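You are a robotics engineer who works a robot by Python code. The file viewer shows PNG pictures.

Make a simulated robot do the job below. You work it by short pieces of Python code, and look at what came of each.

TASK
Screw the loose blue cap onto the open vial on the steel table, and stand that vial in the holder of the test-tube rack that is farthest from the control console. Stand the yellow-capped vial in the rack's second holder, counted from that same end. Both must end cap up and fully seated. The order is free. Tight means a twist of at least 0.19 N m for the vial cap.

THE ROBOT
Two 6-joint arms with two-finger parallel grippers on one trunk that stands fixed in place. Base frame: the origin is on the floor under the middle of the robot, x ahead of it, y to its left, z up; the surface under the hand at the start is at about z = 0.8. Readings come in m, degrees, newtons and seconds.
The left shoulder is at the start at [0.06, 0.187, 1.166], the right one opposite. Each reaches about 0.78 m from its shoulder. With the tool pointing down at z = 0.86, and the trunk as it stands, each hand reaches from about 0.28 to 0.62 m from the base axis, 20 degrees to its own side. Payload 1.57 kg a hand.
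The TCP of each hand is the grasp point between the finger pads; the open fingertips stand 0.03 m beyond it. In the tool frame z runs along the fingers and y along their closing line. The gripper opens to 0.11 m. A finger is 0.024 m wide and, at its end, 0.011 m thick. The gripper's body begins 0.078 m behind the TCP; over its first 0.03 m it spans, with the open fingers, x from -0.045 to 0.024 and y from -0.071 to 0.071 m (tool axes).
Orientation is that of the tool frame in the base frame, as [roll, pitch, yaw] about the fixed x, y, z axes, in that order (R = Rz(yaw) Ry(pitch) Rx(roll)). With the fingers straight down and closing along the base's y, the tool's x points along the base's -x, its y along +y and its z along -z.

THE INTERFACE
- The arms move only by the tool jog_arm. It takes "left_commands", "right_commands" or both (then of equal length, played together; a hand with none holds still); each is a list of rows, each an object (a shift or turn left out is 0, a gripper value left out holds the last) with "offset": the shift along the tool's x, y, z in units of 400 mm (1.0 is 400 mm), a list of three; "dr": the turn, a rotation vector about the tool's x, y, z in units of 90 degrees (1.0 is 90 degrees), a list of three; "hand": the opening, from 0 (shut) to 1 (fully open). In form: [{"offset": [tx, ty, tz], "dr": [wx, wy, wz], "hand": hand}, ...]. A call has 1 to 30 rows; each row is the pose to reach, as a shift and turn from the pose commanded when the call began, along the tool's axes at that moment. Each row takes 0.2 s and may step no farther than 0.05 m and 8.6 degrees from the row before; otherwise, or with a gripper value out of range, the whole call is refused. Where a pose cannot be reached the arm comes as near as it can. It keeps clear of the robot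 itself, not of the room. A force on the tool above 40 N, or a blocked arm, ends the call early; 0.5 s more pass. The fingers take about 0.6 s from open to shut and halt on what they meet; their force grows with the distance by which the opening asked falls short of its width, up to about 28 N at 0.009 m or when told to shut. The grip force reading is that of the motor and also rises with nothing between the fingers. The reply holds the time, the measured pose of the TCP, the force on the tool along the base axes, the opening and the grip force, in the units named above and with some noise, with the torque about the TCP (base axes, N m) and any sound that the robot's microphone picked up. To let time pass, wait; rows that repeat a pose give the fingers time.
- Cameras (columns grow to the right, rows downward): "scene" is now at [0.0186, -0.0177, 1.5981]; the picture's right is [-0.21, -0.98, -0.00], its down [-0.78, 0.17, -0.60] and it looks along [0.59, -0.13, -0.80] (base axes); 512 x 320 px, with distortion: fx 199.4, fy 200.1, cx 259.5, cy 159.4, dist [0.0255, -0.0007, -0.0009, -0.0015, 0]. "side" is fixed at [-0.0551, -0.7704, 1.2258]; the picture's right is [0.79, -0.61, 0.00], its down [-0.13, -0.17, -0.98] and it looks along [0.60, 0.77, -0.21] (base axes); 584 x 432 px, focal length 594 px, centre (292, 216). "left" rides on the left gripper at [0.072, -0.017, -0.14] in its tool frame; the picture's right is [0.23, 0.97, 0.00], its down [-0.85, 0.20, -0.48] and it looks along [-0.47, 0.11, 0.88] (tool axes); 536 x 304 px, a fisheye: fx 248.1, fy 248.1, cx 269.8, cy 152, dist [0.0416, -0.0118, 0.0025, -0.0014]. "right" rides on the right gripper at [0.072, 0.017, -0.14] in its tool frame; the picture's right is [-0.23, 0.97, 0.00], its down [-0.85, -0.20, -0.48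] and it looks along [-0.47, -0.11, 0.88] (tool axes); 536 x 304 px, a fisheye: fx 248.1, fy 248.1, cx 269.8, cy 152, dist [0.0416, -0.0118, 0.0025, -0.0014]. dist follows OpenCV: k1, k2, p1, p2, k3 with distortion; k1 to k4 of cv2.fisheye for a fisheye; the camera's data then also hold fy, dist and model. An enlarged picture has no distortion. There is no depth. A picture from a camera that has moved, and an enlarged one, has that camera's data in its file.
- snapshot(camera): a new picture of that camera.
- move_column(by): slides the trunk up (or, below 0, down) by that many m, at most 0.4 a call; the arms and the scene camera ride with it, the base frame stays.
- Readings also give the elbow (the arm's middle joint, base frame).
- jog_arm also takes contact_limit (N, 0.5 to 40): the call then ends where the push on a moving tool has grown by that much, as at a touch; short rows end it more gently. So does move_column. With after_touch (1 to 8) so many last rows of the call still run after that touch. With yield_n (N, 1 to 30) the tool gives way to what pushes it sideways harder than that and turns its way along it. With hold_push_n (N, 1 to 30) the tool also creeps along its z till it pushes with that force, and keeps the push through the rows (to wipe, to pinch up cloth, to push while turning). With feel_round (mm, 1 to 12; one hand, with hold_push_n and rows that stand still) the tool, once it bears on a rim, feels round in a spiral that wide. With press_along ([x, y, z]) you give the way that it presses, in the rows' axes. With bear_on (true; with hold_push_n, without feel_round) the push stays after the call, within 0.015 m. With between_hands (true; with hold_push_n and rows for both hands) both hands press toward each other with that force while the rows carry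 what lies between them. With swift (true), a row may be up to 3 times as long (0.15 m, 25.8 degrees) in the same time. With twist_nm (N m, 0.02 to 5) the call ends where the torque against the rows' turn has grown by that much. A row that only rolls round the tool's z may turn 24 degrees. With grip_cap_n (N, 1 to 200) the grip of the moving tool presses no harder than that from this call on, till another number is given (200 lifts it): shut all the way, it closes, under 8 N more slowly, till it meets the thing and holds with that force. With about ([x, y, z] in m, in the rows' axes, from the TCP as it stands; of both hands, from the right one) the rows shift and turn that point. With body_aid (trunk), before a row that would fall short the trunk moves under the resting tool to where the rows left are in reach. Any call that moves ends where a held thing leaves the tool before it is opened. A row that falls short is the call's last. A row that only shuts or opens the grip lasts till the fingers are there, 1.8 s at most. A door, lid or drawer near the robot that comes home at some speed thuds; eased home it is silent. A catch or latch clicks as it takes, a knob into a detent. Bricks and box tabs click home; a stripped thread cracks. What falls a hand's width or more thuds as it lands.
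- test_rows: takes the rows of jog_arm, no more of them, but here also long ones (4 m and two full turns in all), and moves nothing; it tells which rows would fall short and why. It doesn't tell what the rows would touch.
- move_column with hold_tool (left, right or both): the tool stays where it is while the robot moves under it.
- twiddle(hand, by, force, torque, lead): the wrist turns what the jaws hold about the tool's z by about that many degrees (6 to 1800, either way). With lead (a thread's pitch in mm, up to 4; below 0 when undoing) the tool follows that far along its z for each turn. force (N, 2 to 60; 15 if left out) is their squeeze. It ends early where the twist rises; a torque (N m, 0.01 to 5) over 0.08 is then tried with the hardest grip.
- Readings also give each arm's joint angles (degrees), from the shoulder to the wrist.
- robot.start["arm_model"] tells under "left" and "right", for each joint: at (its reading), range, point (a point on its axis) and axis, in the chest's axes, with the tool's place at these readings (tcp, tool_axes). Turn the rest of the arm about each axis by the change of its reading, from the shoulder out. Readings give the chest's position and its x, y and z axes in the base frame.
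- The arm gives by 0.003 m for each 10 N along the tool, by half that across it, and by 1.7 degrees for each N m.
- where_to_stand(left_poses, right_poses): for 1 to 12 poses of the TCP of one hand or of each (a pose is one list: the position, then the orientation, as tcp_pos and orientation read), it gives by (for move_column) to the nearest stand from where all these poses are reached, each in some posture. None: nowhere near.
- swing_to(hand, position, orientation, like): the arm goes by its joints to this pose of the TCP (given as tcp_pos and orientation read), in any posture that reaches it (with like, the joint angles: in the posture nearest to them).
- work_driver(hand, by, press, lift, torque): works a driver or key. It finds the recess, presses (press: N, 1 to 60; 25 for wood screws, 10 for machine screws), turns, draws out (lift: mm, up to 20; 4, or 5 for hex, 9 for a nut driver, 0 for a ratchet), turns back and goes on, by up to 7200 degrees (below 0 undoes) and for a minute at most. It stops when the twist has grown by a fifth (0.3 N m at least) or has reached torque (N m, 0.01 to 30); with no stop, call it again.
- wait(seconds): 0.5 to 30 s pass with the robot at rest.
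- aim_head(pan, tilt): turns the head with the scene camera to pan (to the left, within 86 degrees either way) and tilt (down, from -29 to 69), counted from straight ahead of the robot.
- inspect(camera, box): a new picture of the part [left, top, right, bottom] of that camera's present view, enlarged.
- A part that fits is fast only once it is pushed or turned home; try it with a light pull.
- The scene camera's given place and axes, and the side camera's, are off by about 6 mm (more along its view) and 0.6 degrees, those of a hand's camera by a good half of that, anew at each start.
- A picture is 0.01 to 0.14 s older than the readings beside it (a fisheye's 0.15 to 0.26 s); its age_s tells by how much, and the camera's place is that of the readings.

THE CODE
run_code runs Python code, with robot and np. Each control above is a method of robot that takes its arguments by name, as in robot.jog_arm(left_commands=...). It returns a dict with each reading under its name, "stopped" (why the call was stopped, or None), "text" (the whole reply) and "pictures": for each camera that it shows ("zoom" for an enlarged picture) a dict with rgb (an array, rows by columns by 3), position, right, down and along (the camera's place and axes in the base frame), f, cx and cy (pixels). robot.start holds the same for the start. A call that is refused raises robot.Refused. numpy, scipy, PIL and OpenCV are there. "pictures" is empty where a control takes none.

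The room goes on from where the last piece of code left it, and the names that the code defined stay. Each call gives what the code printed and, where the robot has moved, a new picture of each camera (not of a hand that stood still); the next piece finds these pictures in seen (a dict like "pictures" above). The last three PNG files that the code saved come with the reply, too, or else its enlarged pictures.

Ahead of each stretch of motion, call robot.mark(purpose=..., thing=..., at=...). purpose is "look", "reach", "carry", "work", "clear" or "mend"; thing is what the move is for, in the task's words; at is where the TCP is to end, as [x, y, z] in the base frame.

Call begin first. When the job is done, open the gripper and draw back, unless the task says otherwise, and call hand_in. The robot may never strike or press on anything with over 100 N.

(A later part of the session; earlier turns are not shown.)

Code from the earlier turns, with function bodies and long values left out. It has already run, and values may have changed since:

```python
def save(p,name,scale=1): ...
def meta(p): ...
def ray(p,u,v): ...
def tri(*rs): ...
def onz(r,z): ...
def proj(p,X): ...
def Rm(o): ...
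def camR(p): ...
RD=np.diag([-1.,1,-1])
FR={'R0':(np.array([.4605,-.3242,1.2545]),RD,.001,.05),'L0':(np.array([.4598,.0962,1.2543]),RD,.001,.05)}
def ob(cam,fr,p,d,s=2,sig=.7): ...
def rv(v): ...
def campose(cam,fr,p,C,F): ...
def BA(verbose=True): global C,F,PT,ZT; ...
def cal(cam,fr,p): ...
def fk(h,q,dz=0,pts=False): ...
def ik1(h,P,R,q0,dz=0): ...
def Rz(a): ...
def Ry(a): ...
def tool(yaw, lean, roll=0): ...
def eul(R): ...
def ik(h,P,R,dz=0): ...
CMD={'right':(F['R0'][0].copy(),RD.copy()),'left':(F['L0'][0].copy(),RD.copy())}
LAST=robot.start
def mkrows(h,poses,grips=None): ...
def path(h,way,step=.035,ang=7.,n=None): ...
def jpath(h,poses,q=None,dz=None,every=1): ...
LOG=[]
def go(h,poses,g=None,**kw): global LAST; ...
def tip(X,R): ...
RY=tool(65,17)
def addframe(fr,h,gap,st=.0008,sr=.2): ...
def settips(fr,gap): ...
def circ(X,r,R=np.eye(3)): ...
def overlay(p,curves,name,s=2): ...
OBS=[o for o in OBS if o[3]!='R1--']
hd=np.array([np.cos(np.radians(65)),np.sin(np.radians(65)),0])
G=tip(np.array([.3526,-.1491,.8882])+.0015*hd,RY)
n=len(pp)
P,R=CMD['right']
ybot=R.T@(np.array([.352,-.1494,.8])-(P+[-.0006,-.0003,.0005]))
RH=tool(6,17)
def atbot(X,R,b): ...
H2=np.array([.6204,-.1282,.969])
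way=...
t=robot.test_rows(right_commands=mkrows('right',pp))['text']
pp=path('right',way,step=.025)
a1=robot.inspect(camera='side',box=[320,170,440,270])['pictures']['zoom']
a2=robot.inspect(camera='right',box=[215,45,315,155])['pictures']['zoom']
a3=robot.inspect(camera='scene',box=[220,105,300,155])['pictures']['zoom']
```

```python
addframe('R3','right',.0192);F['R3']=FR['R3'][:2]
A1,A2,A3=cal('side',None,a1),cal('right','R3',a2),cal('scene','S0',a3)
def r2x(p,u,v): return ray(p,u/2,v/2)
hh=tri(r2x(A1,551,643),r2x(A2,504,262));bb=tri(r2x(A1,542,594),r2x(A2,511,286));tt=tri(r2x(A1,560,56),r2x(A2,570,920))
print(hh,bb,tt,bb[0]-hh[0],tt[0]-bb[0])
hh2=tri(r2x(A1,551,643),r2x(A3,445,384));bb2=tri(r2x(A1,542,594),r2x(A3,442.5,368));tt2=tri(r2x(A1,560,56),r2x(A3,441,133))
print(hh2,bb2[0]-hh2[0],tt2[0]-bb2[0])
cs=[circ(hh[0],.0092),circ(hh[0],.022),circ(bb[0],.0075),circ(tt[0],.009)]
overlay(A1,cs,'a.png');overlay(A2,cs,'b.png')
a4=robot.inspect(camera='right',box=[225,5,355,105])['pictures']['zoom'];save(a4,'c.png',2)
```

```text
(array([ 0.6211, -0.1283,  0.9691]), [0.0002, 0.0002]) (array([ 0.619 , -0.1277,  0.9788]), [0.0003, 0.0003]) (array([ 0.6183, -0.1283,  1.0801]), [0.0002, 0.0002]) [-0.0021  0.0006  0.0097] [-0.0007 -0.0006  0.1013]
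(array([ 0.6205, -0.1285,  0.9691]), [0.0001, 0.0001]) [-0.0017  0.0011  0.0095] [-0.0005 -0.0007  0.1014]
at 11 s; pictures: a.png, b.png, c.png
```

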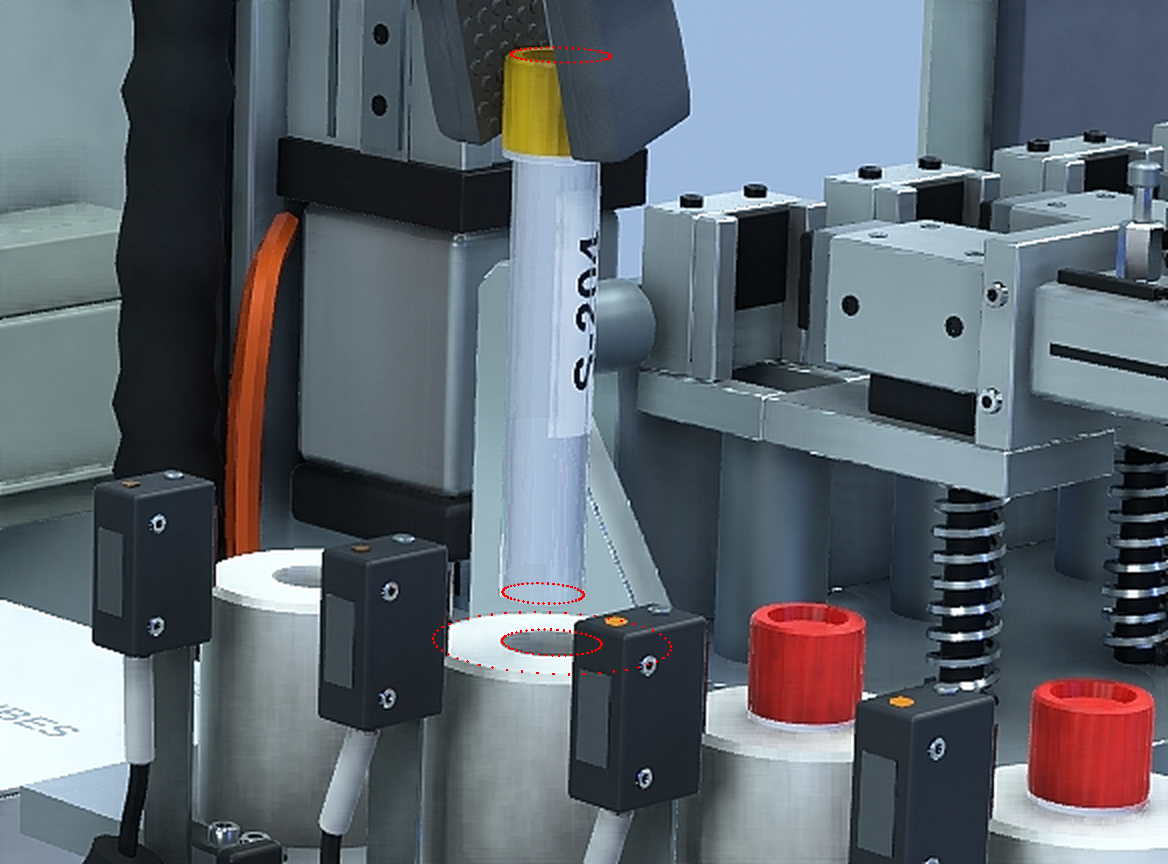

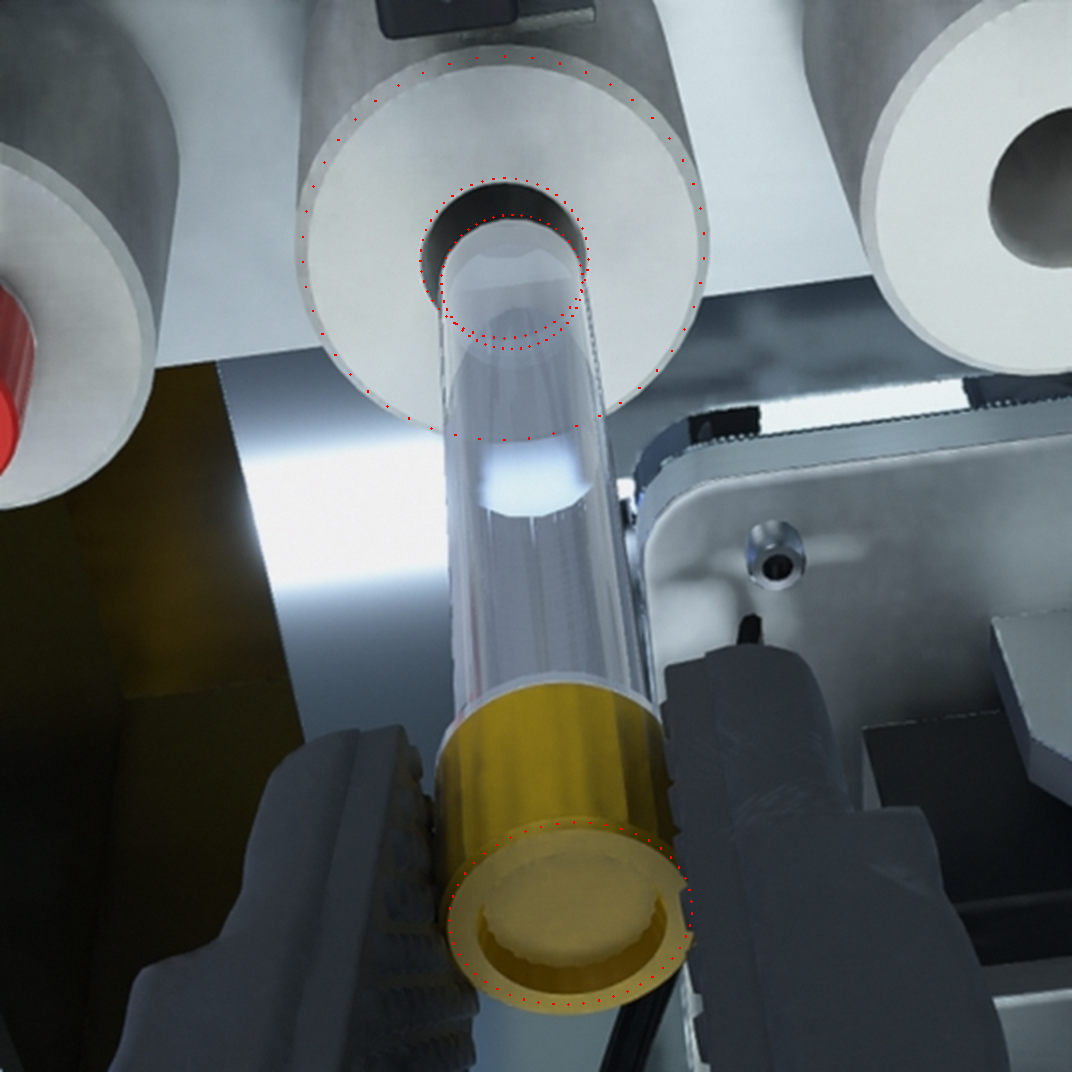

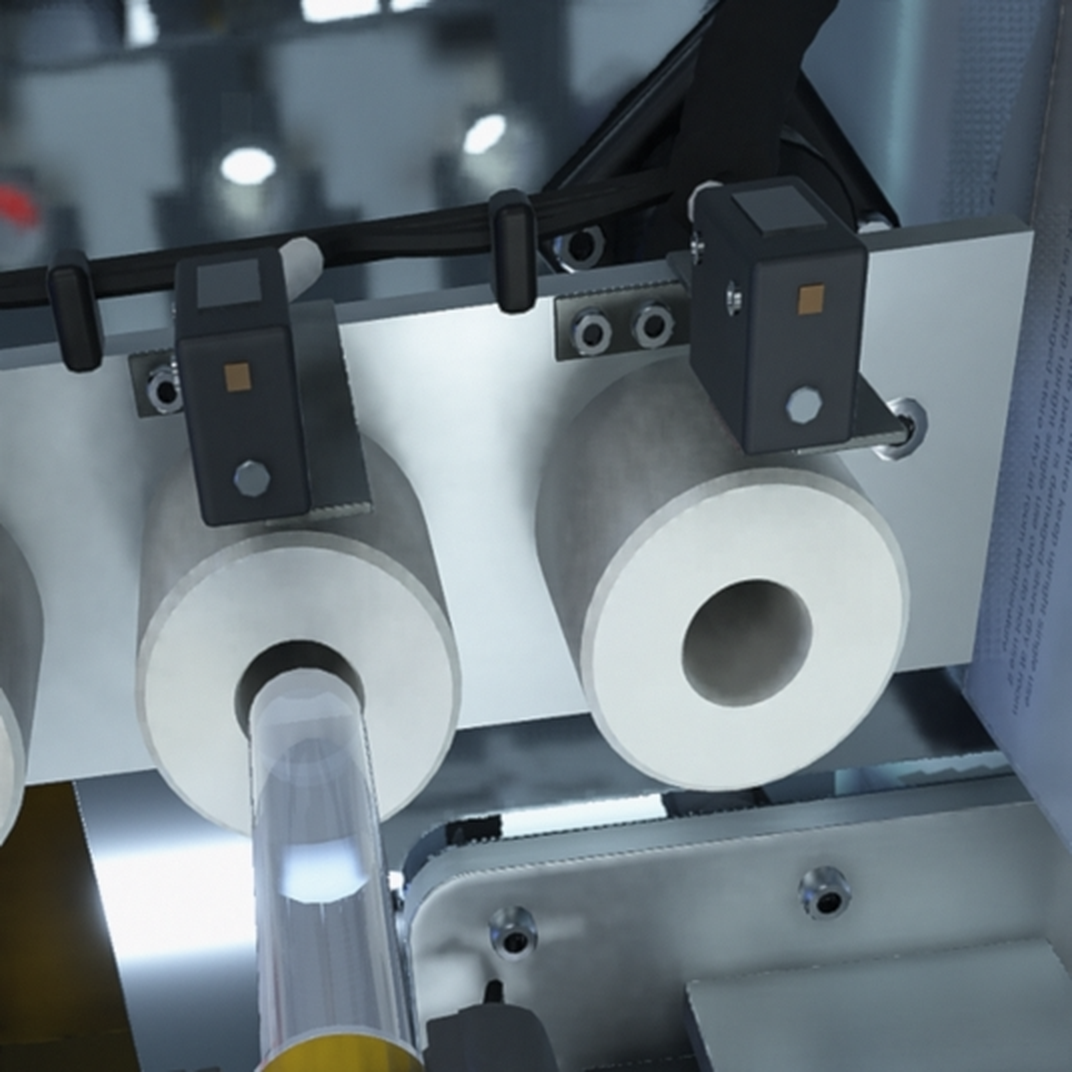

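```python
ob('right','R3',a2,dict(h2=(504,264)));ob('right','R3',a4,dict(h1=(747,644),o1=(811,300),o2=(238,377)))
P,R=CMD['right'];PR3=P.copy()
ds=[[.0016,-.0006,-.003],[.0018,-.0007,-.006],[.0018,-.0007,-.012],[.002,-.0005,-.04],[.0022,-.0003,-.07],[.0023,-.0002,-.088],[.0023,-.0002,-.091],[.0023,-.0002,-.0926]]
r=go('right',[(P+d,R) for d in ds],contact_limit=4)
a1=robot.inspect(camera='side',box=[325,205,435,285])['pictures']['zoom']
a2=robot.inspect(camera='right',box=[205,70,335,190])['pictures']['zoom']
save(a1,'a.png',2);save(a2,'b.png',2)
```

```text
time: 15.2
left_tcp_pos: [0.4595, 0.097, 1.2532]
left_orientation: [-180.0, 0.0, -180.0]
left_ft_force: [0.4, 0.2, 0.0]
left_wrist_torque: [0.0, 0.0, 0.0]
left_finger_gap: 0.11
left_gripper_force: 0.1
left_joint angles: [-12.8, 31.3, 0.0, 41.7, 0.0, 106.9, 12.8]
left_elbow: [0.2314, 0.149, 1.392]
right_tcp_pos: [0.6141, -0.1307, 1.0016]
right_orientation: [-179.7, 16.9, -173.9]
right_ft_force: [-1.3, -2.1, 1.0]
right_wrist_torque: [-0.07, 0.01, -0.01]
right_finger_gap: 0.0192
right_gripper_force: 27.4
right_joint angles: [-6.2, 51.6, 0.0, 64.5, -0.3, 47.1, 0.1]
right_elbow: [0.3039, -0.1622, 1.3167]
right joints allow a turn about the tool's z of: [170.0, -170.0]
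trunk travel left (down, up): [-0.694, 0.296]
chest position: [0.0022, -0.0015, 1.1657]
chest axes: [[1.0, 0.0, -0.0017], [0.0, 1.0, 0.0003], [0.0017, -0.0003, 1.0]]
head pan, tilt: [-12.4, 52.8]
stopped None cmd [ 0.6155 -0.1292  1.0018] [-180.   17. -174.] err [-0.0014 -0.0015 -0.0002]
at 15 s; pictures: scene, right, side, a.png, b.png
```

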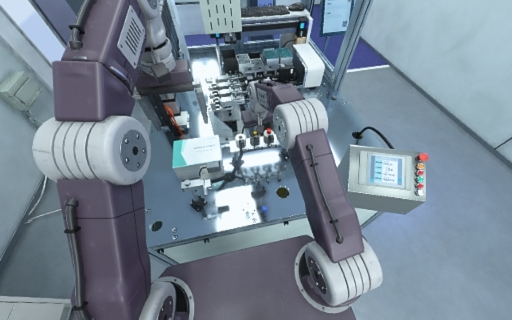

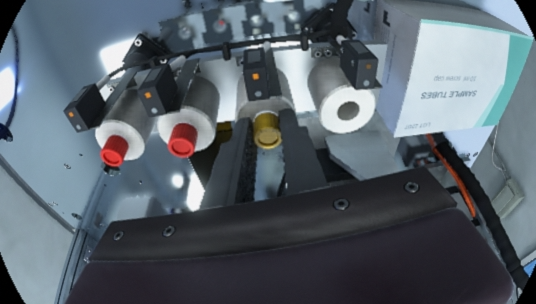

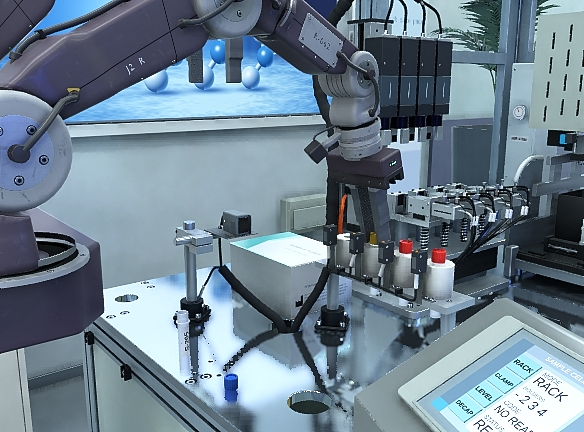

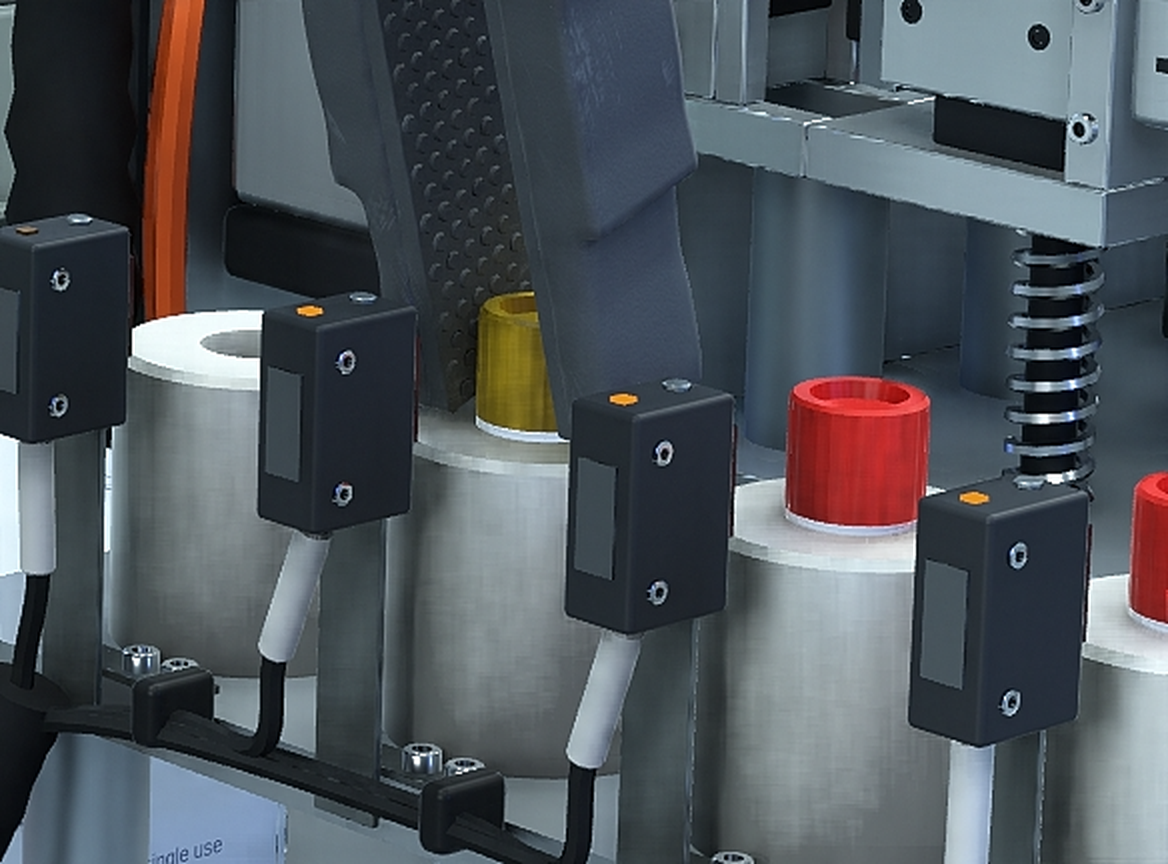

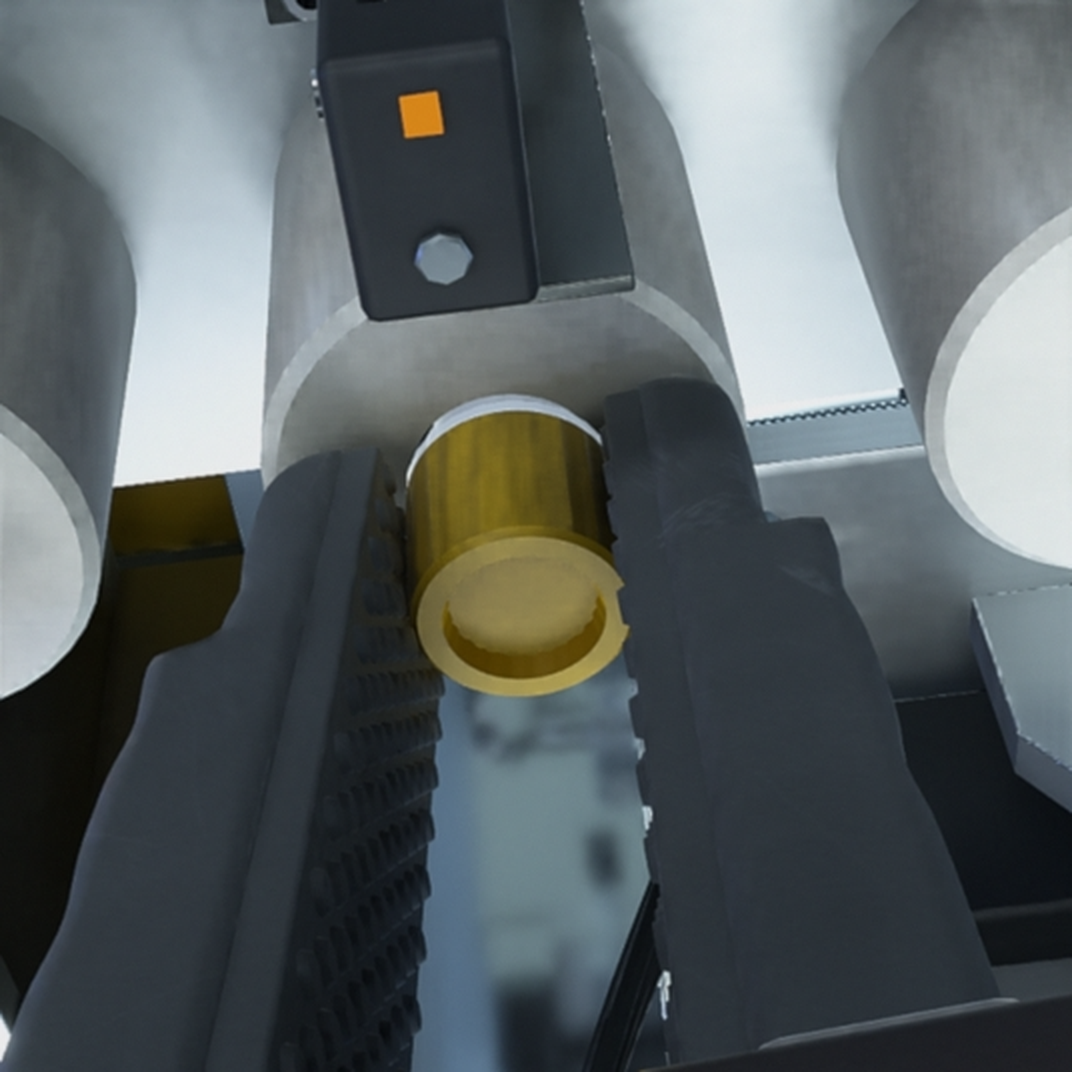

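```python
P,R=CMD['right'];P2=P+[-.0005,-.0008,-.0007];SEAT2=P2.copy()
r=go('right',[(P2,R)])
robot.mark(purpose='clear',thing='yellow-capped vial',at=list(P2+[-.004,0,.05]))
r=go('right',[(P2,R),(P2+[0,0,.008],R),(P2+[0,0,.028],R),(P2+[-.004,0,.05],R)],.38)
a1=robot.inspect(camera='side',box=[325,205,455,305])['pictures']['zoom'];save(a1,'a.png',2)
RC=tool(125,0);RL=tool(-71,65)
VT=np.array([.3181,-.0381,.898]);VG=np.array([.3181,-.0381,.849])
GL=VG-.015*RL[:,2]
n=27
pr=path('right',[tip([.52,-.125,1.025],tool(30,13)),tip([.40,-.12,.97],tool(85,4)),tip([.356,-.115,.89],tool(120,0)),tip([.3515,-.1132,.835],RC)],n=n)
dl=np.array([np.cos(np.radians(-71)),np.sin(np.radians(-71)),0])
pl=path('left',[([.36,.10,1.16],tool(-30,15)),([.30,.07,1.02],tool(-62,42)),([.292,.04,.92],tool(-71,60)),(GL-.04*RL[:,2],RL)],n=n)
jpath('right',pr,every=2);jpath('left',pl,every=2)
print(robot.test_rows(right_commands=mkrows('right',pr),left_commands=mkrows('left',pl))['text'])
# clearance of the left hand from the scanner stand
obst=np.array([[x,.094,.966] for x in np.linspace(.376,.44,8)]+[[x,y,z] for x in(.405,.45) for y in np.linspace(.07,.18,6) for z in(.94,.98)]+[[x,y,z] for x in(.435,.5) for y in (.03,.065,.1) for z in(.97,1.01)])
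def boxd(X,lo,hi): return np.linalg.norm(np.maximum(np.maximum(np.array(lo)-X,X-np.array(hi)),0),axis=1).min()
def clear(P,R,ob_):
    X=(ob_-P)@R
    return min(boxd(X,[-.012,-.05,-.078],[.012,.05,.03]),boxd(X,[-.045,-.071,-.135],[.03,.071,-.078]),boxd(X,[-.045,-.045,-.29],[.045,.045,-.13]),boxd(X,[0,-.045,-.19],[.11,.045,-.125]))
print([round(clear(P,R,obst),3) for P,R in pl])
```

```text
time: 15.7
left_tcp_pos: [0.4595, 0.0975, 1.2531]
left_orientation: [-180.0, 0.0, -180.0]
left_ft_force: [-0.5, 0.7, 0.4]
left_wrist_torque: [-0.03, 0.01, 0.0]
left_finger_gap: 0.11
left_gripper_force: 0.0
left_joint angles: [-12.8, 31.4, 0.0, 41.7, 0.0, 106.9, 12.8]
left_elbow: [0.2368, 0.1501, 1.3918]
right_tcp_pos: [0.614, -0.131, 1.0016]
right_orientation: [-179.8, 17.0, -173.8]
right_ft_force: [-0.1, 0.6, 1.0]
right_wrist_torque: [-0.03, 0.02, 0.01]
right_finger_gap: 0.0192
right_gripper_force: 27.7
right_joint angles: [-6.0, 51.5, 0.0, 64.8, 0.0, 46.7, -0.2]
right_elbow: [0.303, -0.161, 1.3196]
right joints allow a turn about the tool's z of: [170.0, -170.0]
trunk travel left (down, up): [-0.694, 0.296]
chest position: [0.0021, -0.0011, 1.1657]
chest axes: [[1.0, 0.0001, -0.0016], [-0.0001, 1.0, -0.0001], [0.0016, 0.0001, 1.0]]
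head pan, tilt: [-12.4, 52.8]
stopped None cmd [ 0.615  -0.13    1.0011] [-180.   17. -174.] err [-0.001  -0.001   0.0005]
time: 17.4
left_tcp_pos: [0.4594, 0.0972, 1.2532]
left_orientation: [-180.0, 0.0, -180.0]
left_ft_force: [-1.2, 0.6, -1.0]
left_wrist_torque: [0.01, -0.02, 0.04]
left_finger_gap: 0.11
left_gripper_force: 0.1
left_joint angles: [-12.8, 31.4, 0.0, 41.7, 0.0, 107.0, 12.8]
left_elbow: [0.2368, 0.1501, 1.3918]
right_tcp_pos: [0.6107, -0.1288, 1.0521]
right_orientation: [-179.8, 17.0, -173.8]
right_ft_force: [0.8, -0.1, -0.4]
right_wrist_torque: [0.0, -0.02, -0.03]
right_finger_gap: 0.0422
right_gripper_force: 0.1
right_joint angles: [-6.0, 47.2, 0.0, 61.6, 0.0, 54.2, -0.2]
right_elbow: [0.2913, -0.1608, 1.3333]
right joints allow a turn about the tool's z of: [170.0, -170.0]
trunk travel left (down, up): [-0.694, 0.296]
chest position: [0.0021, -0.0013, 1.1656]
chest axes: [[1.0, 0.0, -0.0016], [0.0, 1.0, 0.0001], [0.0016, -0.0001, 1.0]]
head pan, tilt: [-12.4, 52.8]
stopped None cmd [ 0.611  -0.13    1.0511] [-180.   17. -174.] err [-0.0003  0.0012  0.001 ]
0 [ 0.603 -0.13   1.052] [-6. 46.  0. 64.  1. 53. -2.] 0.0
2 [ 0.566 -0.129  1.054] [ -5.  39.   0.  77.   3.  49. -13.] 0.0
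4 [ 0.527 -0.129  1.054] [ -5.  33.   0.  87.   7.  47. -25.] 0.0
6 [ 0.498 -0.128  1.053] [ -4.  29.   0.  94.   8.  47. -37.] 0.0
8 [ 0.473 -0.127  1.048] [ -5.  27.   0.  99.   9.  46. -47.] 0.0
10 [ 0.451 -0.126  1.039] [ -5.  25.   0. 104.   9.  45. -57.] 0.0
12 [ 0.432 -0.125  1.027] [ -6.  25.   0. 108.   8.  44. -66.] 0.0
14 [ 0.414 -0.123  1.013] [ -7.  25.   0. 111.   7.  42. -74.] 0.0
16 [ 0.399 -0.122  0.999] [ -8.  25.   0. 114.   6.  40. -82.] 0.0
18 [ 0.383 -0.12   0.982] [-10.  26.   0. 118.   5.  36. -90.] 0.0
20 [ 0.369 -0.118  0.961] [-11.  27.   0. 122.   3.  30. -97.] 0.0
22 [ 0.359 -0.116  0.933] [ -13.   31.    0.  125.    1.   24. -104.] 0.0
24 [ 0.353 -0.114  0.893] [ -14.   38.    0.  126.   -0.   15. -109.] 0.0
26 [ 0.352 -0.113  0.865] [ -14.   44.    0.  126.   -0.   11. -111.] 0.0
0 [0.454 0.096 1.25 ] [-13.  29.   0.  48.   0. 103.  12.] 0.0
2 [0.429 0.098 1.231] [-13.  17.   0.  71.   0.  88.   6.] 0.0
4 [0.401 0.099 1.208] [-14.   7.   0.  90.   1.  75.  -2.] 0.0
6 [0.377 0.1   1.183] [-14.  -1.   0. 105.   3.  64. -11.] 0.0
8 [0.358 0.1   1.157] [-12.  -6.   0. 118.   6.  54. -21.] 0.0
10 [0.342 0.098 1.131] [ -9. -10.   0. 130.  16.  43. -39.] 0.0
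12 [0.327 0.092 1.104] [ -4. -11.   0. 140.  32.  35. -63.] 0.0
14 [0.314 0.085 1.075] [  0.  -7.   0. 147.  53.  33. -94.] 5.1
16 [0.305 0.076 1.044] [   5.    3.    0.  147.   65.   37. -120.] 21.8
18 [0.299 0.068 1.01 ] [  11.   18.    0.  147.   78.   43. -150.] 30.4
20 [0.294 0.057 0.968] [  14.   34.    0.  147.   89.   49. -172.] 30.7
22 [0.292 0.043 0.926] [  13.   47.    0.  139.   86.   53. -172.] 49.9
24 [0.297 0.022 0.889] [  10.   60.    0.  128.   86.   58. -172.] 61.5
26 [0.302 0.009 0.872] [   8.   66.    0.  123.   88.   60. -172.] 64.5
left hand would fall short: row 15, 16, 17, 18, 19, 20, 21, 22, 23, 24, 25, 26, 27 (row 15: joint 3 at its end (1 is at the shoulder); short by 0.009 m and 2.0 degrees; another posture of the arm reaches the last pose; with body_aid the robot looks for a place from which the rows are in reach)
[np.float64(0.21), np.float64(0.202), np.float64(0.191), np.float64(0.18), np.float64(0.17), np.float64(0.16), np.float64(0.15), np.float64(0.14), np.float64(0.13), np.float64(0.119), np.float64(0.109), np.float64(0.099), np.float64(0.091), np.float64(0.084), np.float64(0.079), np.float64(0.066), np.float64(0.053), np.float64(0.041), np.float64(0.034), np.float64(0.036), np.float64(0.04), np.float64(0.043), np.float64(0.047), np.float64(0.036), np.float64(0.028), np.float64(0.03), np.float64(0.031)]
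at 17 s; pictures: scene, right, side, a.png
```

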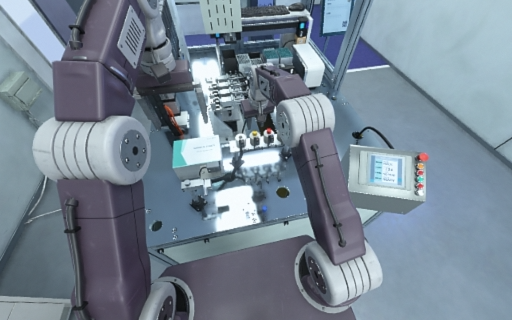

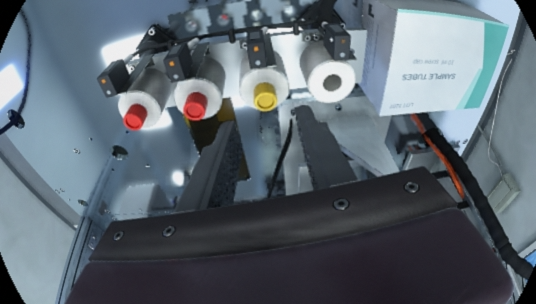

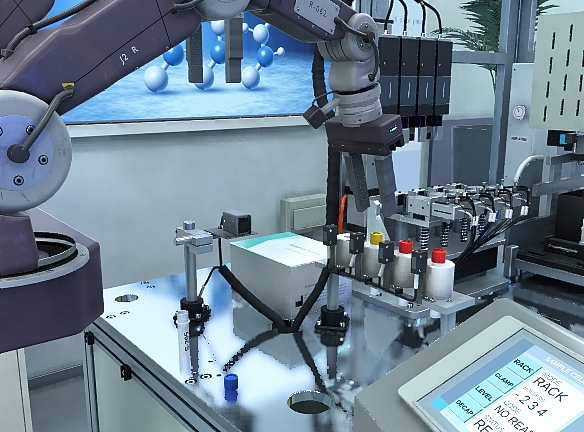

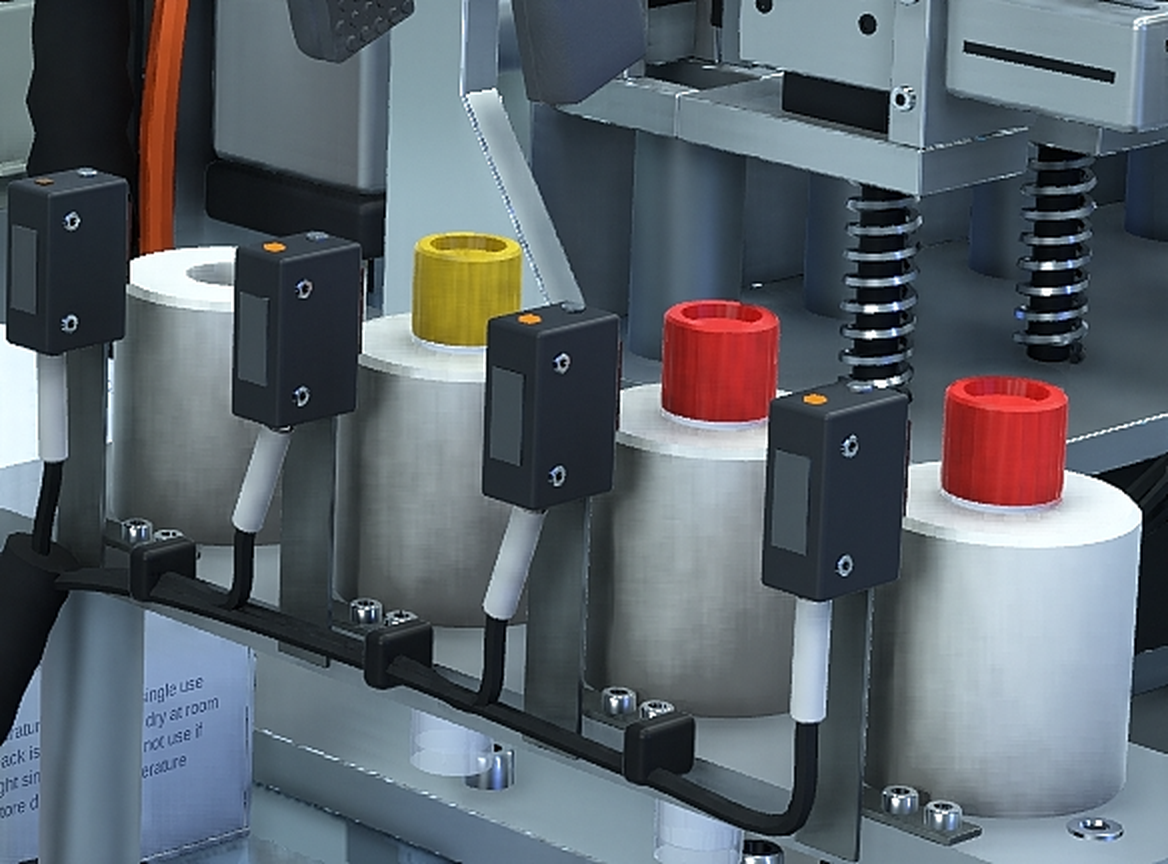

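```python
RL=tool(-73,73,180);GL=VG-.015*RL[:,2]
dz=.001
qe,e=ik1('left',GL-.04*RL[:,2],RL,[5,80,0,125,108,80,-28],dz);print(qe,e)
def Rl(closing,hdg,lean): # hand turned to 'closing', leaned toward hdg
    return Rz(hdg)@Ry(-lean)@Rz(-hdg)@Rz(closing)@RD
print(np.abs(Rl(107,-73,73)-RL).max())
wl=[([.385,.085,1.15],Rl(50,-100,18)),([.318,.062,1.03],Rl(88,-92,42)),([.296,.042,.925],Rl(102,-79,63)),(GL-.04*RL[:,2],RL)]
pl=path('left',wl,n=27)
jpath('left',pl,every=2)
print([float(round(clear(P,R,obst),3)) for P,R in pl])
vial=np.array([[.318,-.038,z] for z in np.linspace(.8,.9,11)])
print([float(round(clear(P,R,vial),3)) for P,R in pl][-10:]);print([float(round(clear(P,R,vial),3)) for P,R in pr][-10:]);print(min(clear(P,R,obst) for P,R in pr))
print(robot.test_rows(right_commands=mkrows('right',pr),left_commands=mkrows('left',pl))['text'])
for hdg in(185,90,0,-60,-90,-120):
    print(hdg,robot.where_to_stand(left_poses=[list(GL)+list(eul(RL))],right_poses=[[.318,-.038,.917]+list(eul(tool(hdg,0)))])['text'])
```

```text
[ 14.9901  83.3076   0.     129.0979 100.959   76.77   -33.3764] 1.300073148191853e-13
2.498001805406602e-16
0 [0.457 0.095 1.251] [-13.  31.   0.  43.   1. 106.  15.] 0.0
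2 [0.445 0.095 1.236] [-11.  27.   0.  54.   4. 100.  22.] 0.0
4 [0.43  0.093 1.216] [-10.  22.   0.  67.   7.  93.  30.] 0.0
6 [0.414 0.091 1.195] [-8. 18.  0. 78. 11. 86. 38.] 0.0
8 [0.399 0.088 1.172] [-6. 15.  0. 89. 15. 79. 44.] 0.0
10 [0.383 0.085 1.147] [ -4.  12.   0. 100.  20.  71.  49.] 0.0
12 [0.366 0.08  1.121] [ -1.  12.   0. 109.  27.  66.  49.] 0.0
14 [0.348 0.075 1.094] [  2.  12.   0. 118.  35.  61.  47.] 0.0
16 [0.331 0.069 1.063] [  5.  14.   0. 127.  45.  56.  42.] 0.0
18 [0.317 0.062 1.028] [  8.  20.   0. 135.  58.  51.  32.] 0.0
20 [0.305 0.055 0.986] [ 14.  34.   0. 142.  77.  52.   5.] 0.0
22 [0.296 0.045 0.937] [ 18.  54.   0. 142.  91.  60. -18.] 0.0
24 [0.298 0.026 0.89 ] [ 18.  74.   0. 135.  98.  70. -31.] 0.0
26 [0.303 0.012 0.865] [ 15.  83.   0. 129. 101.  77. -33.] 0.0
[0.211, 0.205, 0.195, 0.185, 0.174, 0.163, 0.153, 0.143, 0.133, 0.123, 0.112, 0.101, 0.09, 0.079, 0.07, 0.064, 0.061, 0.052, 0.047, 0.045, 0.034, 0.031, 0.036, 0.028, 0.034, 0.047, 0.055]
[0.148, 0.132, 0.114, 0.096, 0.079, 0.063, 0.048, 0.035, 0.026, 0.02]
[0.096, 0.092, 0.088, 0.084, 0.079, 0.076, 0.073, 0.071, 0.064, 0.056]
0.08123379508736292
every row is in reach
185 by: 0.0
90 by: 0.0
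0 by: 0.0
-60 by: 0.0
-90 by: 0.0
-120 by: 0.0
at 17 s; pictures: scene, side
```

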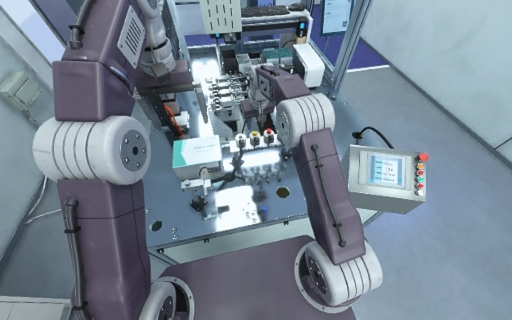

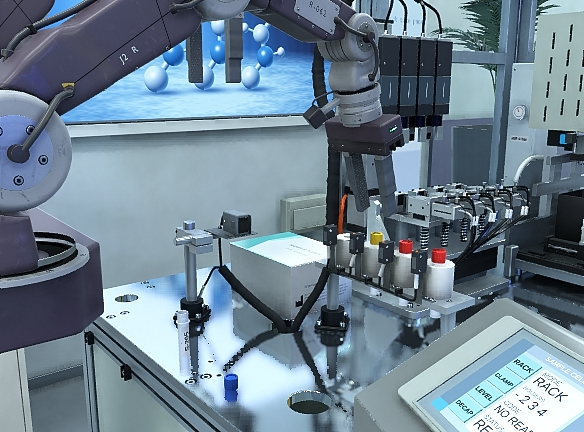

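```python
wl=[([.385,.085,1.15],Rl(50,-100,18)),([.316,.062,1.03],Rl(88,-92,42)),([.293,.042,.925],Rl(102,-79,63)),(GL-.04*RL[:,2],RL)]
pl=path('left',wl,n=30,step=.02)
pr=path('right',[tip([.52,-.125,1.025],tool(30,13)),tip([.40,-.12,.97],tool(85,4)),tip([.356,-.115,.89],tool(120,0)),tip([.3515,-.1132,.832],RC)],n=30,step=.02)
print(min(clear(P,R,obst) for P,R in pl))
def go2(pl,gl,pr,gr,**kw):
    global LAST
    r=robot.jog_arm(left_commands=mkrows('left',pl,gl),right_commands=mkrows('right',pr,gr),**kw);LAST=r
    print(r['text'],'stopped',r['stopped'])
    for h,p in(('left',pl),('right',pr)):
        CMD[h]=(p[-1][0].copy(),p[-1][1].copy());LOG.append((h,CMD[h],r));print(h,CMD[h][0],eul(CMD[h][1]),np.array(r[h+'_tcp_pos'])-CMD[h][0])
    return r
t=robot.test_rows(right_commands=mkrows('right',pr),left_commands=mkrows('left',pl))['text'];print(t)
assert 'every row' in t
robot.mark(purpose='reach',thing='loose blue cap (right hand) and open vial (left hand)',at=[.3515,-.1132,.833])
r=go2(pl,np.interp(np.arange(30),[0,10],[.95,.42]),pr,[.38]*30)
a1=robot.inspect(camera='side',box=[150,290,290,410])['pictures']['zoom']
a2=robot.inspect(camera='right',box=[205,70,345,190])['pictures']['zoom']
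a3=robot.inspect(camera='left',box=[190,25,350,185])['pictures']['zoom']
save(a1,'a.png',2);save(a2,'b.png',2);save(a3,'c.png',2)
```

```text
0.029926375755824224
every row is in reach
time: 24.0
left_tcp_pos: [0.3017, 0.0136, 0.8643]
left_orientation: [-179.9, -73.1, -73.3]
left_ft_force: [-0.5, -0.9, 0.5]
left_wrist_torque: [-0.02, 0.01, 0.02]
left_finger_gap: 0.0461
left_gripper_force: 0.1
left_joint angles: [15.8, 83.3, 0.0, 129.0, 100.1, 76.2, -33.5]
left_elbow: [0.3348, 0.266, 1.1641]
right_tcp_pos: [0.3507, -0.1122, 0.8623]
right_orientation: [180.0, 0.2, -55.0]
right_ft_force: [-0.6, 0.0, 0.4]
right_wrist_torque: [-0.01, 0.02, 0.03]
right_finger_gap: 0.0422
right_gripper_force: 0.0
right_joint angles: [-14.4, 44.2, 0.0, 125.8, 1.0, 10.1, -111.6]
right_elbow: [0.2758, -0.1325, 1.3516]
left joints allow a turn about the tool's z of: [130.0, -200.0]
right joints allow a turn about the tool's z of: [280.0, -60.0]
trunk travel left (down, up): [-0.694, 0.296]
chest position: [0.0005, 0.0004, 1.1663]
chest axes: [[1.0, 0.0, -0.0013], [0.0, 1.0, -0.0005], [0.0013, 0.0005, 1.0]]
head pan, tilt: [-12.4, 52.8] stopped None
left [0.3027 0.0122 0.8651] [180. -73. -73.] [-0.001   0.0014 -0.0008]
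right [ 0.3515 -0.1132  0.862 ] [180.   0. -55.] [-0.0008  0.001   0.0003]
at 24 s; pictures: scene, right, left, side, a.png, b.png, c.png
```

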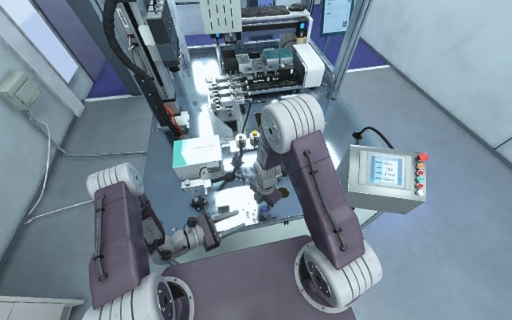

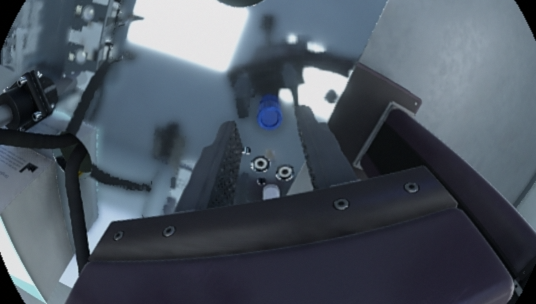

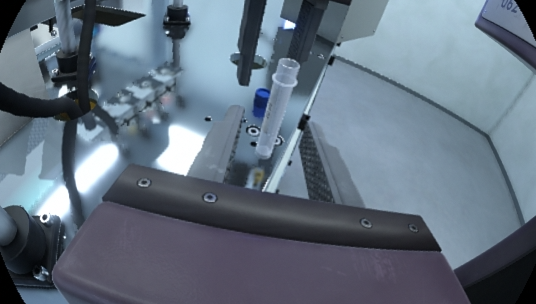

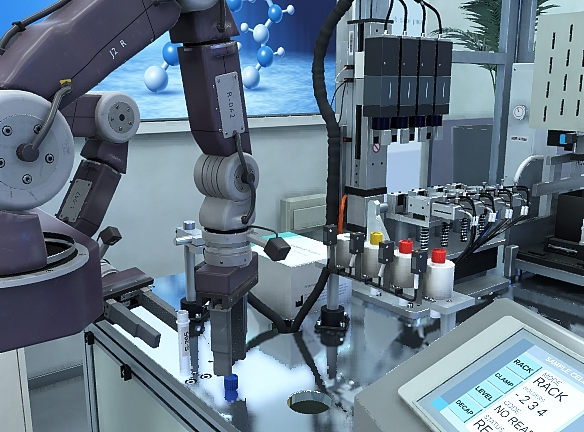

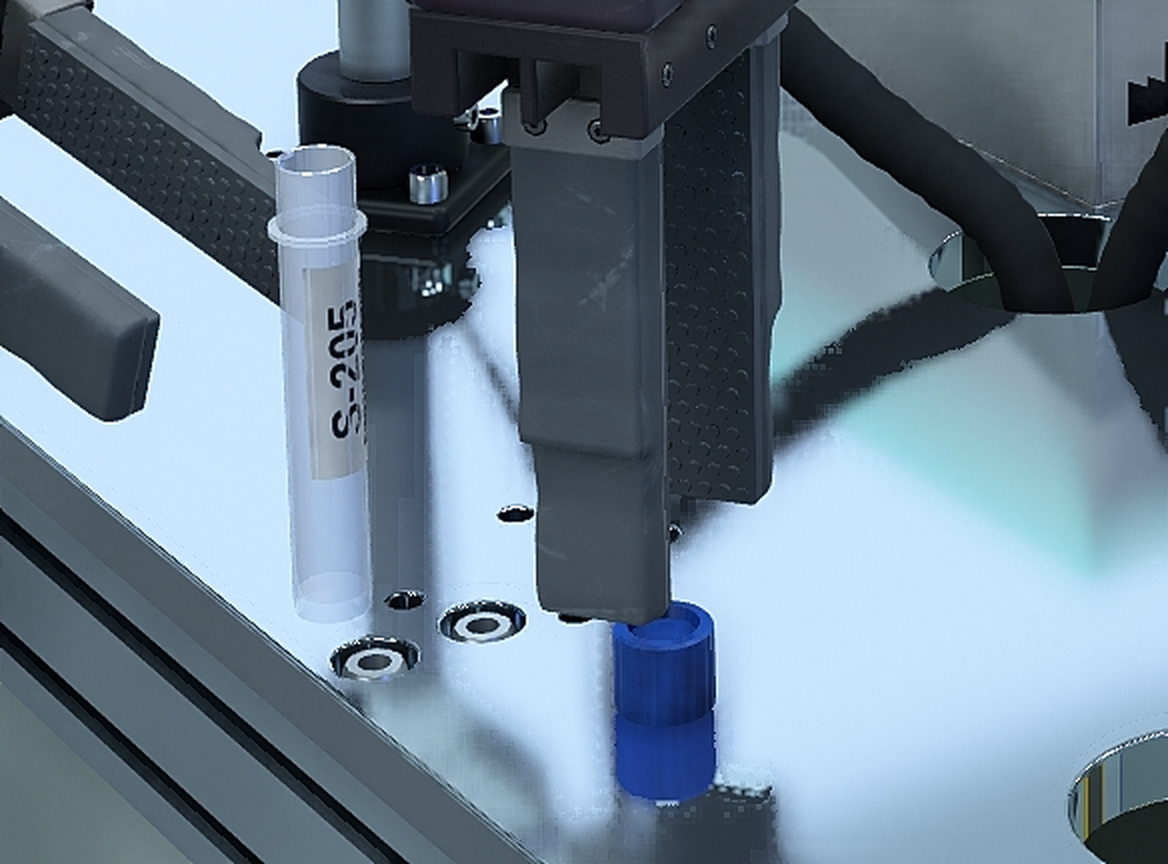

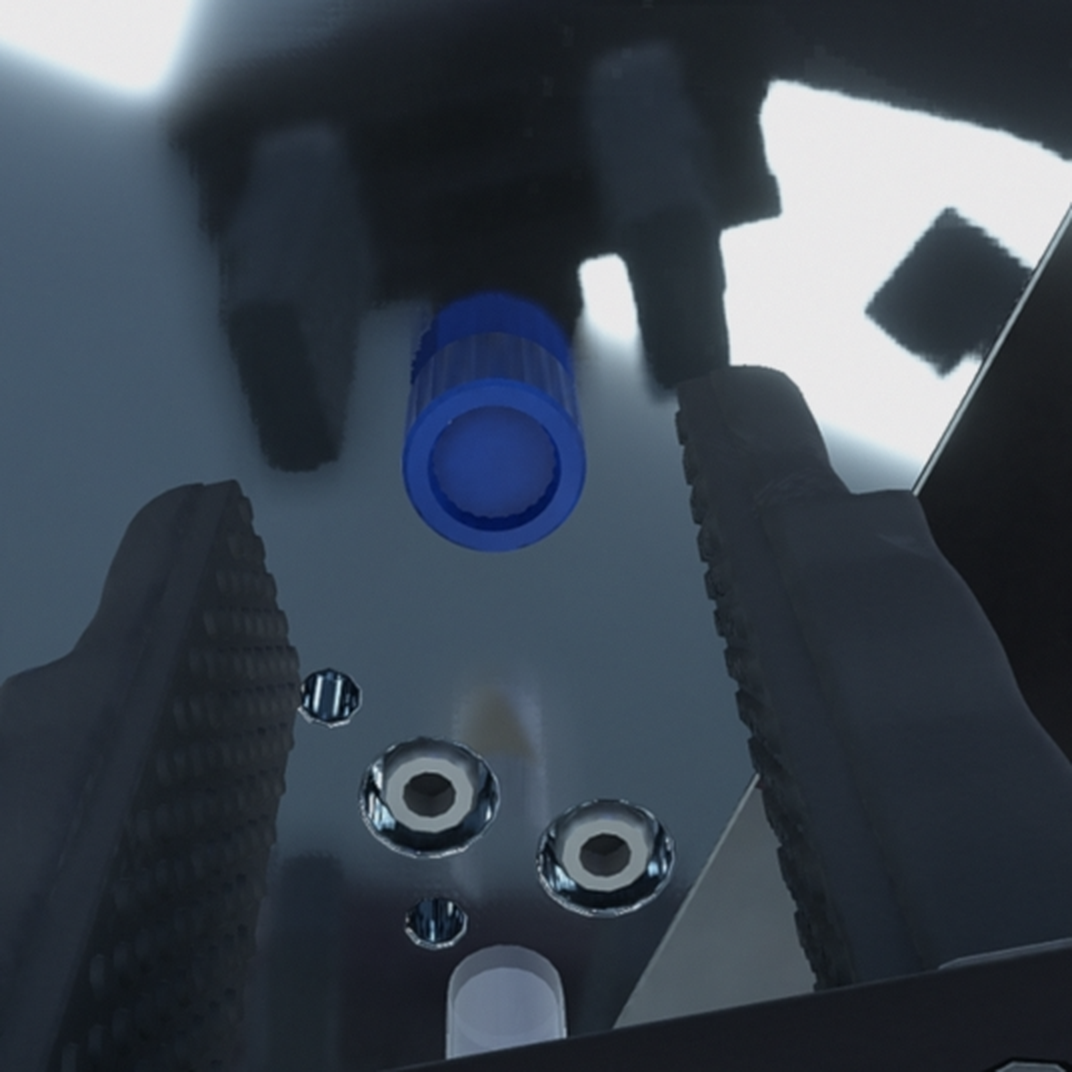

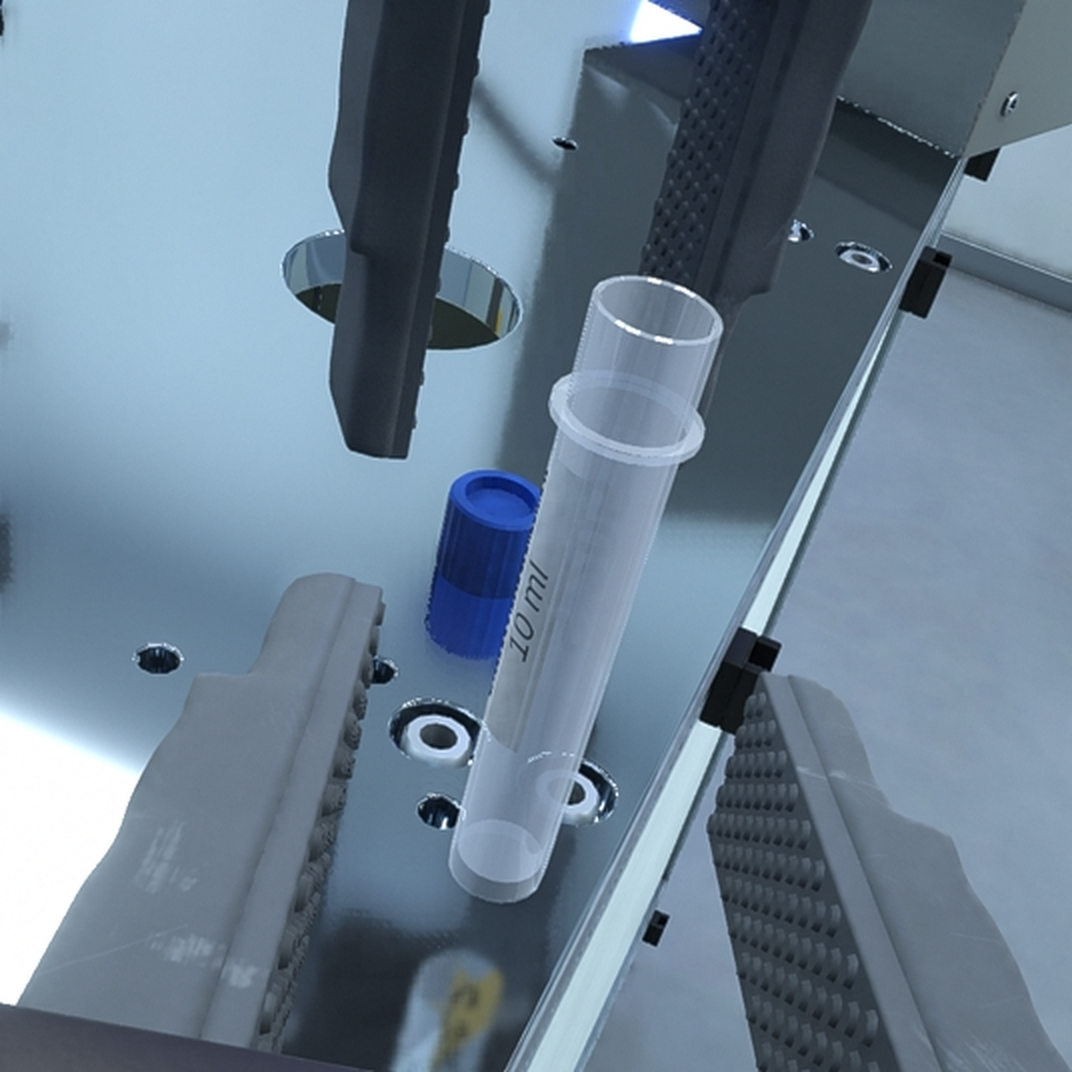

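```python
addframe('R4','right',.0422,.001,.25);addframe('L1','left',.0461,.001,.3)
FR['R3']=(FR['R3'][0],FR['R3'][1],.0012,.25)
ob('right','R4',a2,dict(bt=(494,468),hc=(330,697),s1=(430,797),s2=(606,858)))
ob('right','R4',a2,{'R4+-':(237,480),'R4++':(677,382)},sig=1.5)
ob('side',None,a1,{'R4+-':(754,503),'R4++':(671,611),'L1++':(160,317),'L1-+':(145,408)},sig=1.2)
ob('left','L1',a3,dict(vt=(657.5,311.5),bt=(497,498),hb=(158.5,658.5),s1=(440,733),s2=(568,791),big=(402,288)))
ob('left','L1',a3,{'L1+-':(379,586),'L1++':(761,674),'L1-+':(710,822),'R4--':(407,458)},sig=1.5)
BA()
for fr,n in(('R4','bt'),('L1','vt')):
    P,R=F[fr];print(fr,R.T@(PT[n]-P),eul(R))
```

```text
table 0.8000486122673933 0.000576632505185117 rms 0.5937461475217811
scene [-0.0017 -0.0057  0.0059] [-0.1609  0.2223 -0.3787]
side [ 0.0036  0.0046 -0.0021] [-0.205  -0.0735 -0.0641]
left [-0.0016  0.0013 -0.0018] [-0.2496 -0.203   0.0842]
right [-0.0008  0.0012  0.0054] [ 0.16    0.6306 -0.1628]
R0 [ 0.0007  0.0002 -0.0001] [ 0.0015 -0.0084  0.0104]
L0 [-0.0001 -0.0006 -0.0013] [-0.0082 -0.0038 -0.0152]
S0 [0. 0. 0.] [-0.  0.  0.]
R1 [-0.0007 -0.0007  0.0003] [-0.1182  0.0641  0.0118]
R2 [ 0.     -0.0003  0.0005] [-0.0718  0.082   0.0647]
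R3 [-0.0011 -0.0002  0.0002] [-0.0752  0.1146  0.1049]
R4 [-0.0001  0.0009  0.0005] [ 0.1797 -0.101   0.0456]
L1 [ 0.0009  0.0016 -0.0006] [ 0.1081 -0.0679 -0.35  ]
big [ 0.4132 -0.2131  0.8   ] [0.0006 0.0006 0.0006]
big2 [0.3761 0.3202 0.8001] [0.001  0.0012 0.0007]
bt [ 0.3508 -0.1141  0.8168] [0.0005 0.0005 0.0006]
fa [ 0.7654 -0.5141  0.8   ] [0.0013 0.0013 0.0006]
far [ 0.8148 -0.4642  0.8001] [0.0013 0.0013 0.0006]
fb [ 0.7649 -0.4145  0.8001] [0.0012 0.0011 0.0006]
h1 [ 0.6205 -0.066   0.9681] [0.0009 0.0007 0.0012]
h2 [ 0.6202 -0.1288  0.9689] [0.0007 0.0006 0.0007]
ha [ 0.3688 -0.0252  0.8   ] [0.0006 0.0006 0.0006]
hb [ 0.3888 -0.0525  0.8001] [0.0005 0.0006 0.0006]
hc [ 0.3558 -0.0723  0.8002] [0.0005 0.0005 0.0006]
o1 [ 0.5697 -0.0676  0.995 ] [0.0006 0.0006 0.0007]
o2 [ 0.5696 -0.1302  0.9952] [0.0005 0.0005 0.0006]
o3 [ 0.5695 -0.1928  0.9949] [0.0006 0.0006 0.0006]
o4 [ 0.5696 -0.2554  0.9949] [0.0006 0.0006 0.0006]
post [0.4341 0.1524 0.9809] [0.0008 0.0009 0.0009]
r3 [ 0.6196 -0.1913  0.987 ] [0.0007 0.0006 0.0006]
r4 [ 0.6199 -0.2536  0.9871] [0.0007 0.0006 0.0006]
s1 [ 0.3388 -0.0634  0.8001] [0.0005 0.0005 0.0006]
s2 [ 0.3139 -0.0632  0.7998] [0.0005 0.0006 0.0006]
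s3 [0.3145 0.245  0.8   ] [0.0009 0.0011 0.0006]
s4 [0.3427 0.2483 0.8   ] [0.0009 0.0011 0.0006]
s5 [0.4441 0.3537 0.8   ] [0.0011 0.0013 0.0007]
vt [ 0.3178 -0.0388  0.8978] [0.0005 0.0006 0.0005]
yt [ 0.3517 -0.15    0.9015] [0.0005 0.0005 0.0005]
outl right R1 vt [-0.096   2.6188]
outl side None R4++ [-0.0883 -2.4071]
outl left L1 L1+- [1.9633 0.3899]
outl left L1 L1-+ [-0.4193  2.7651]
R4 [0.0012 0.0016 0.0456] [-179.8141    0.0892  -54.9542]
L1 [0.0478 0.0014 0.0423] [-179.6722  -72.916   -73.6634]
at 24 s; pictures: none, as the robot has not moved
```

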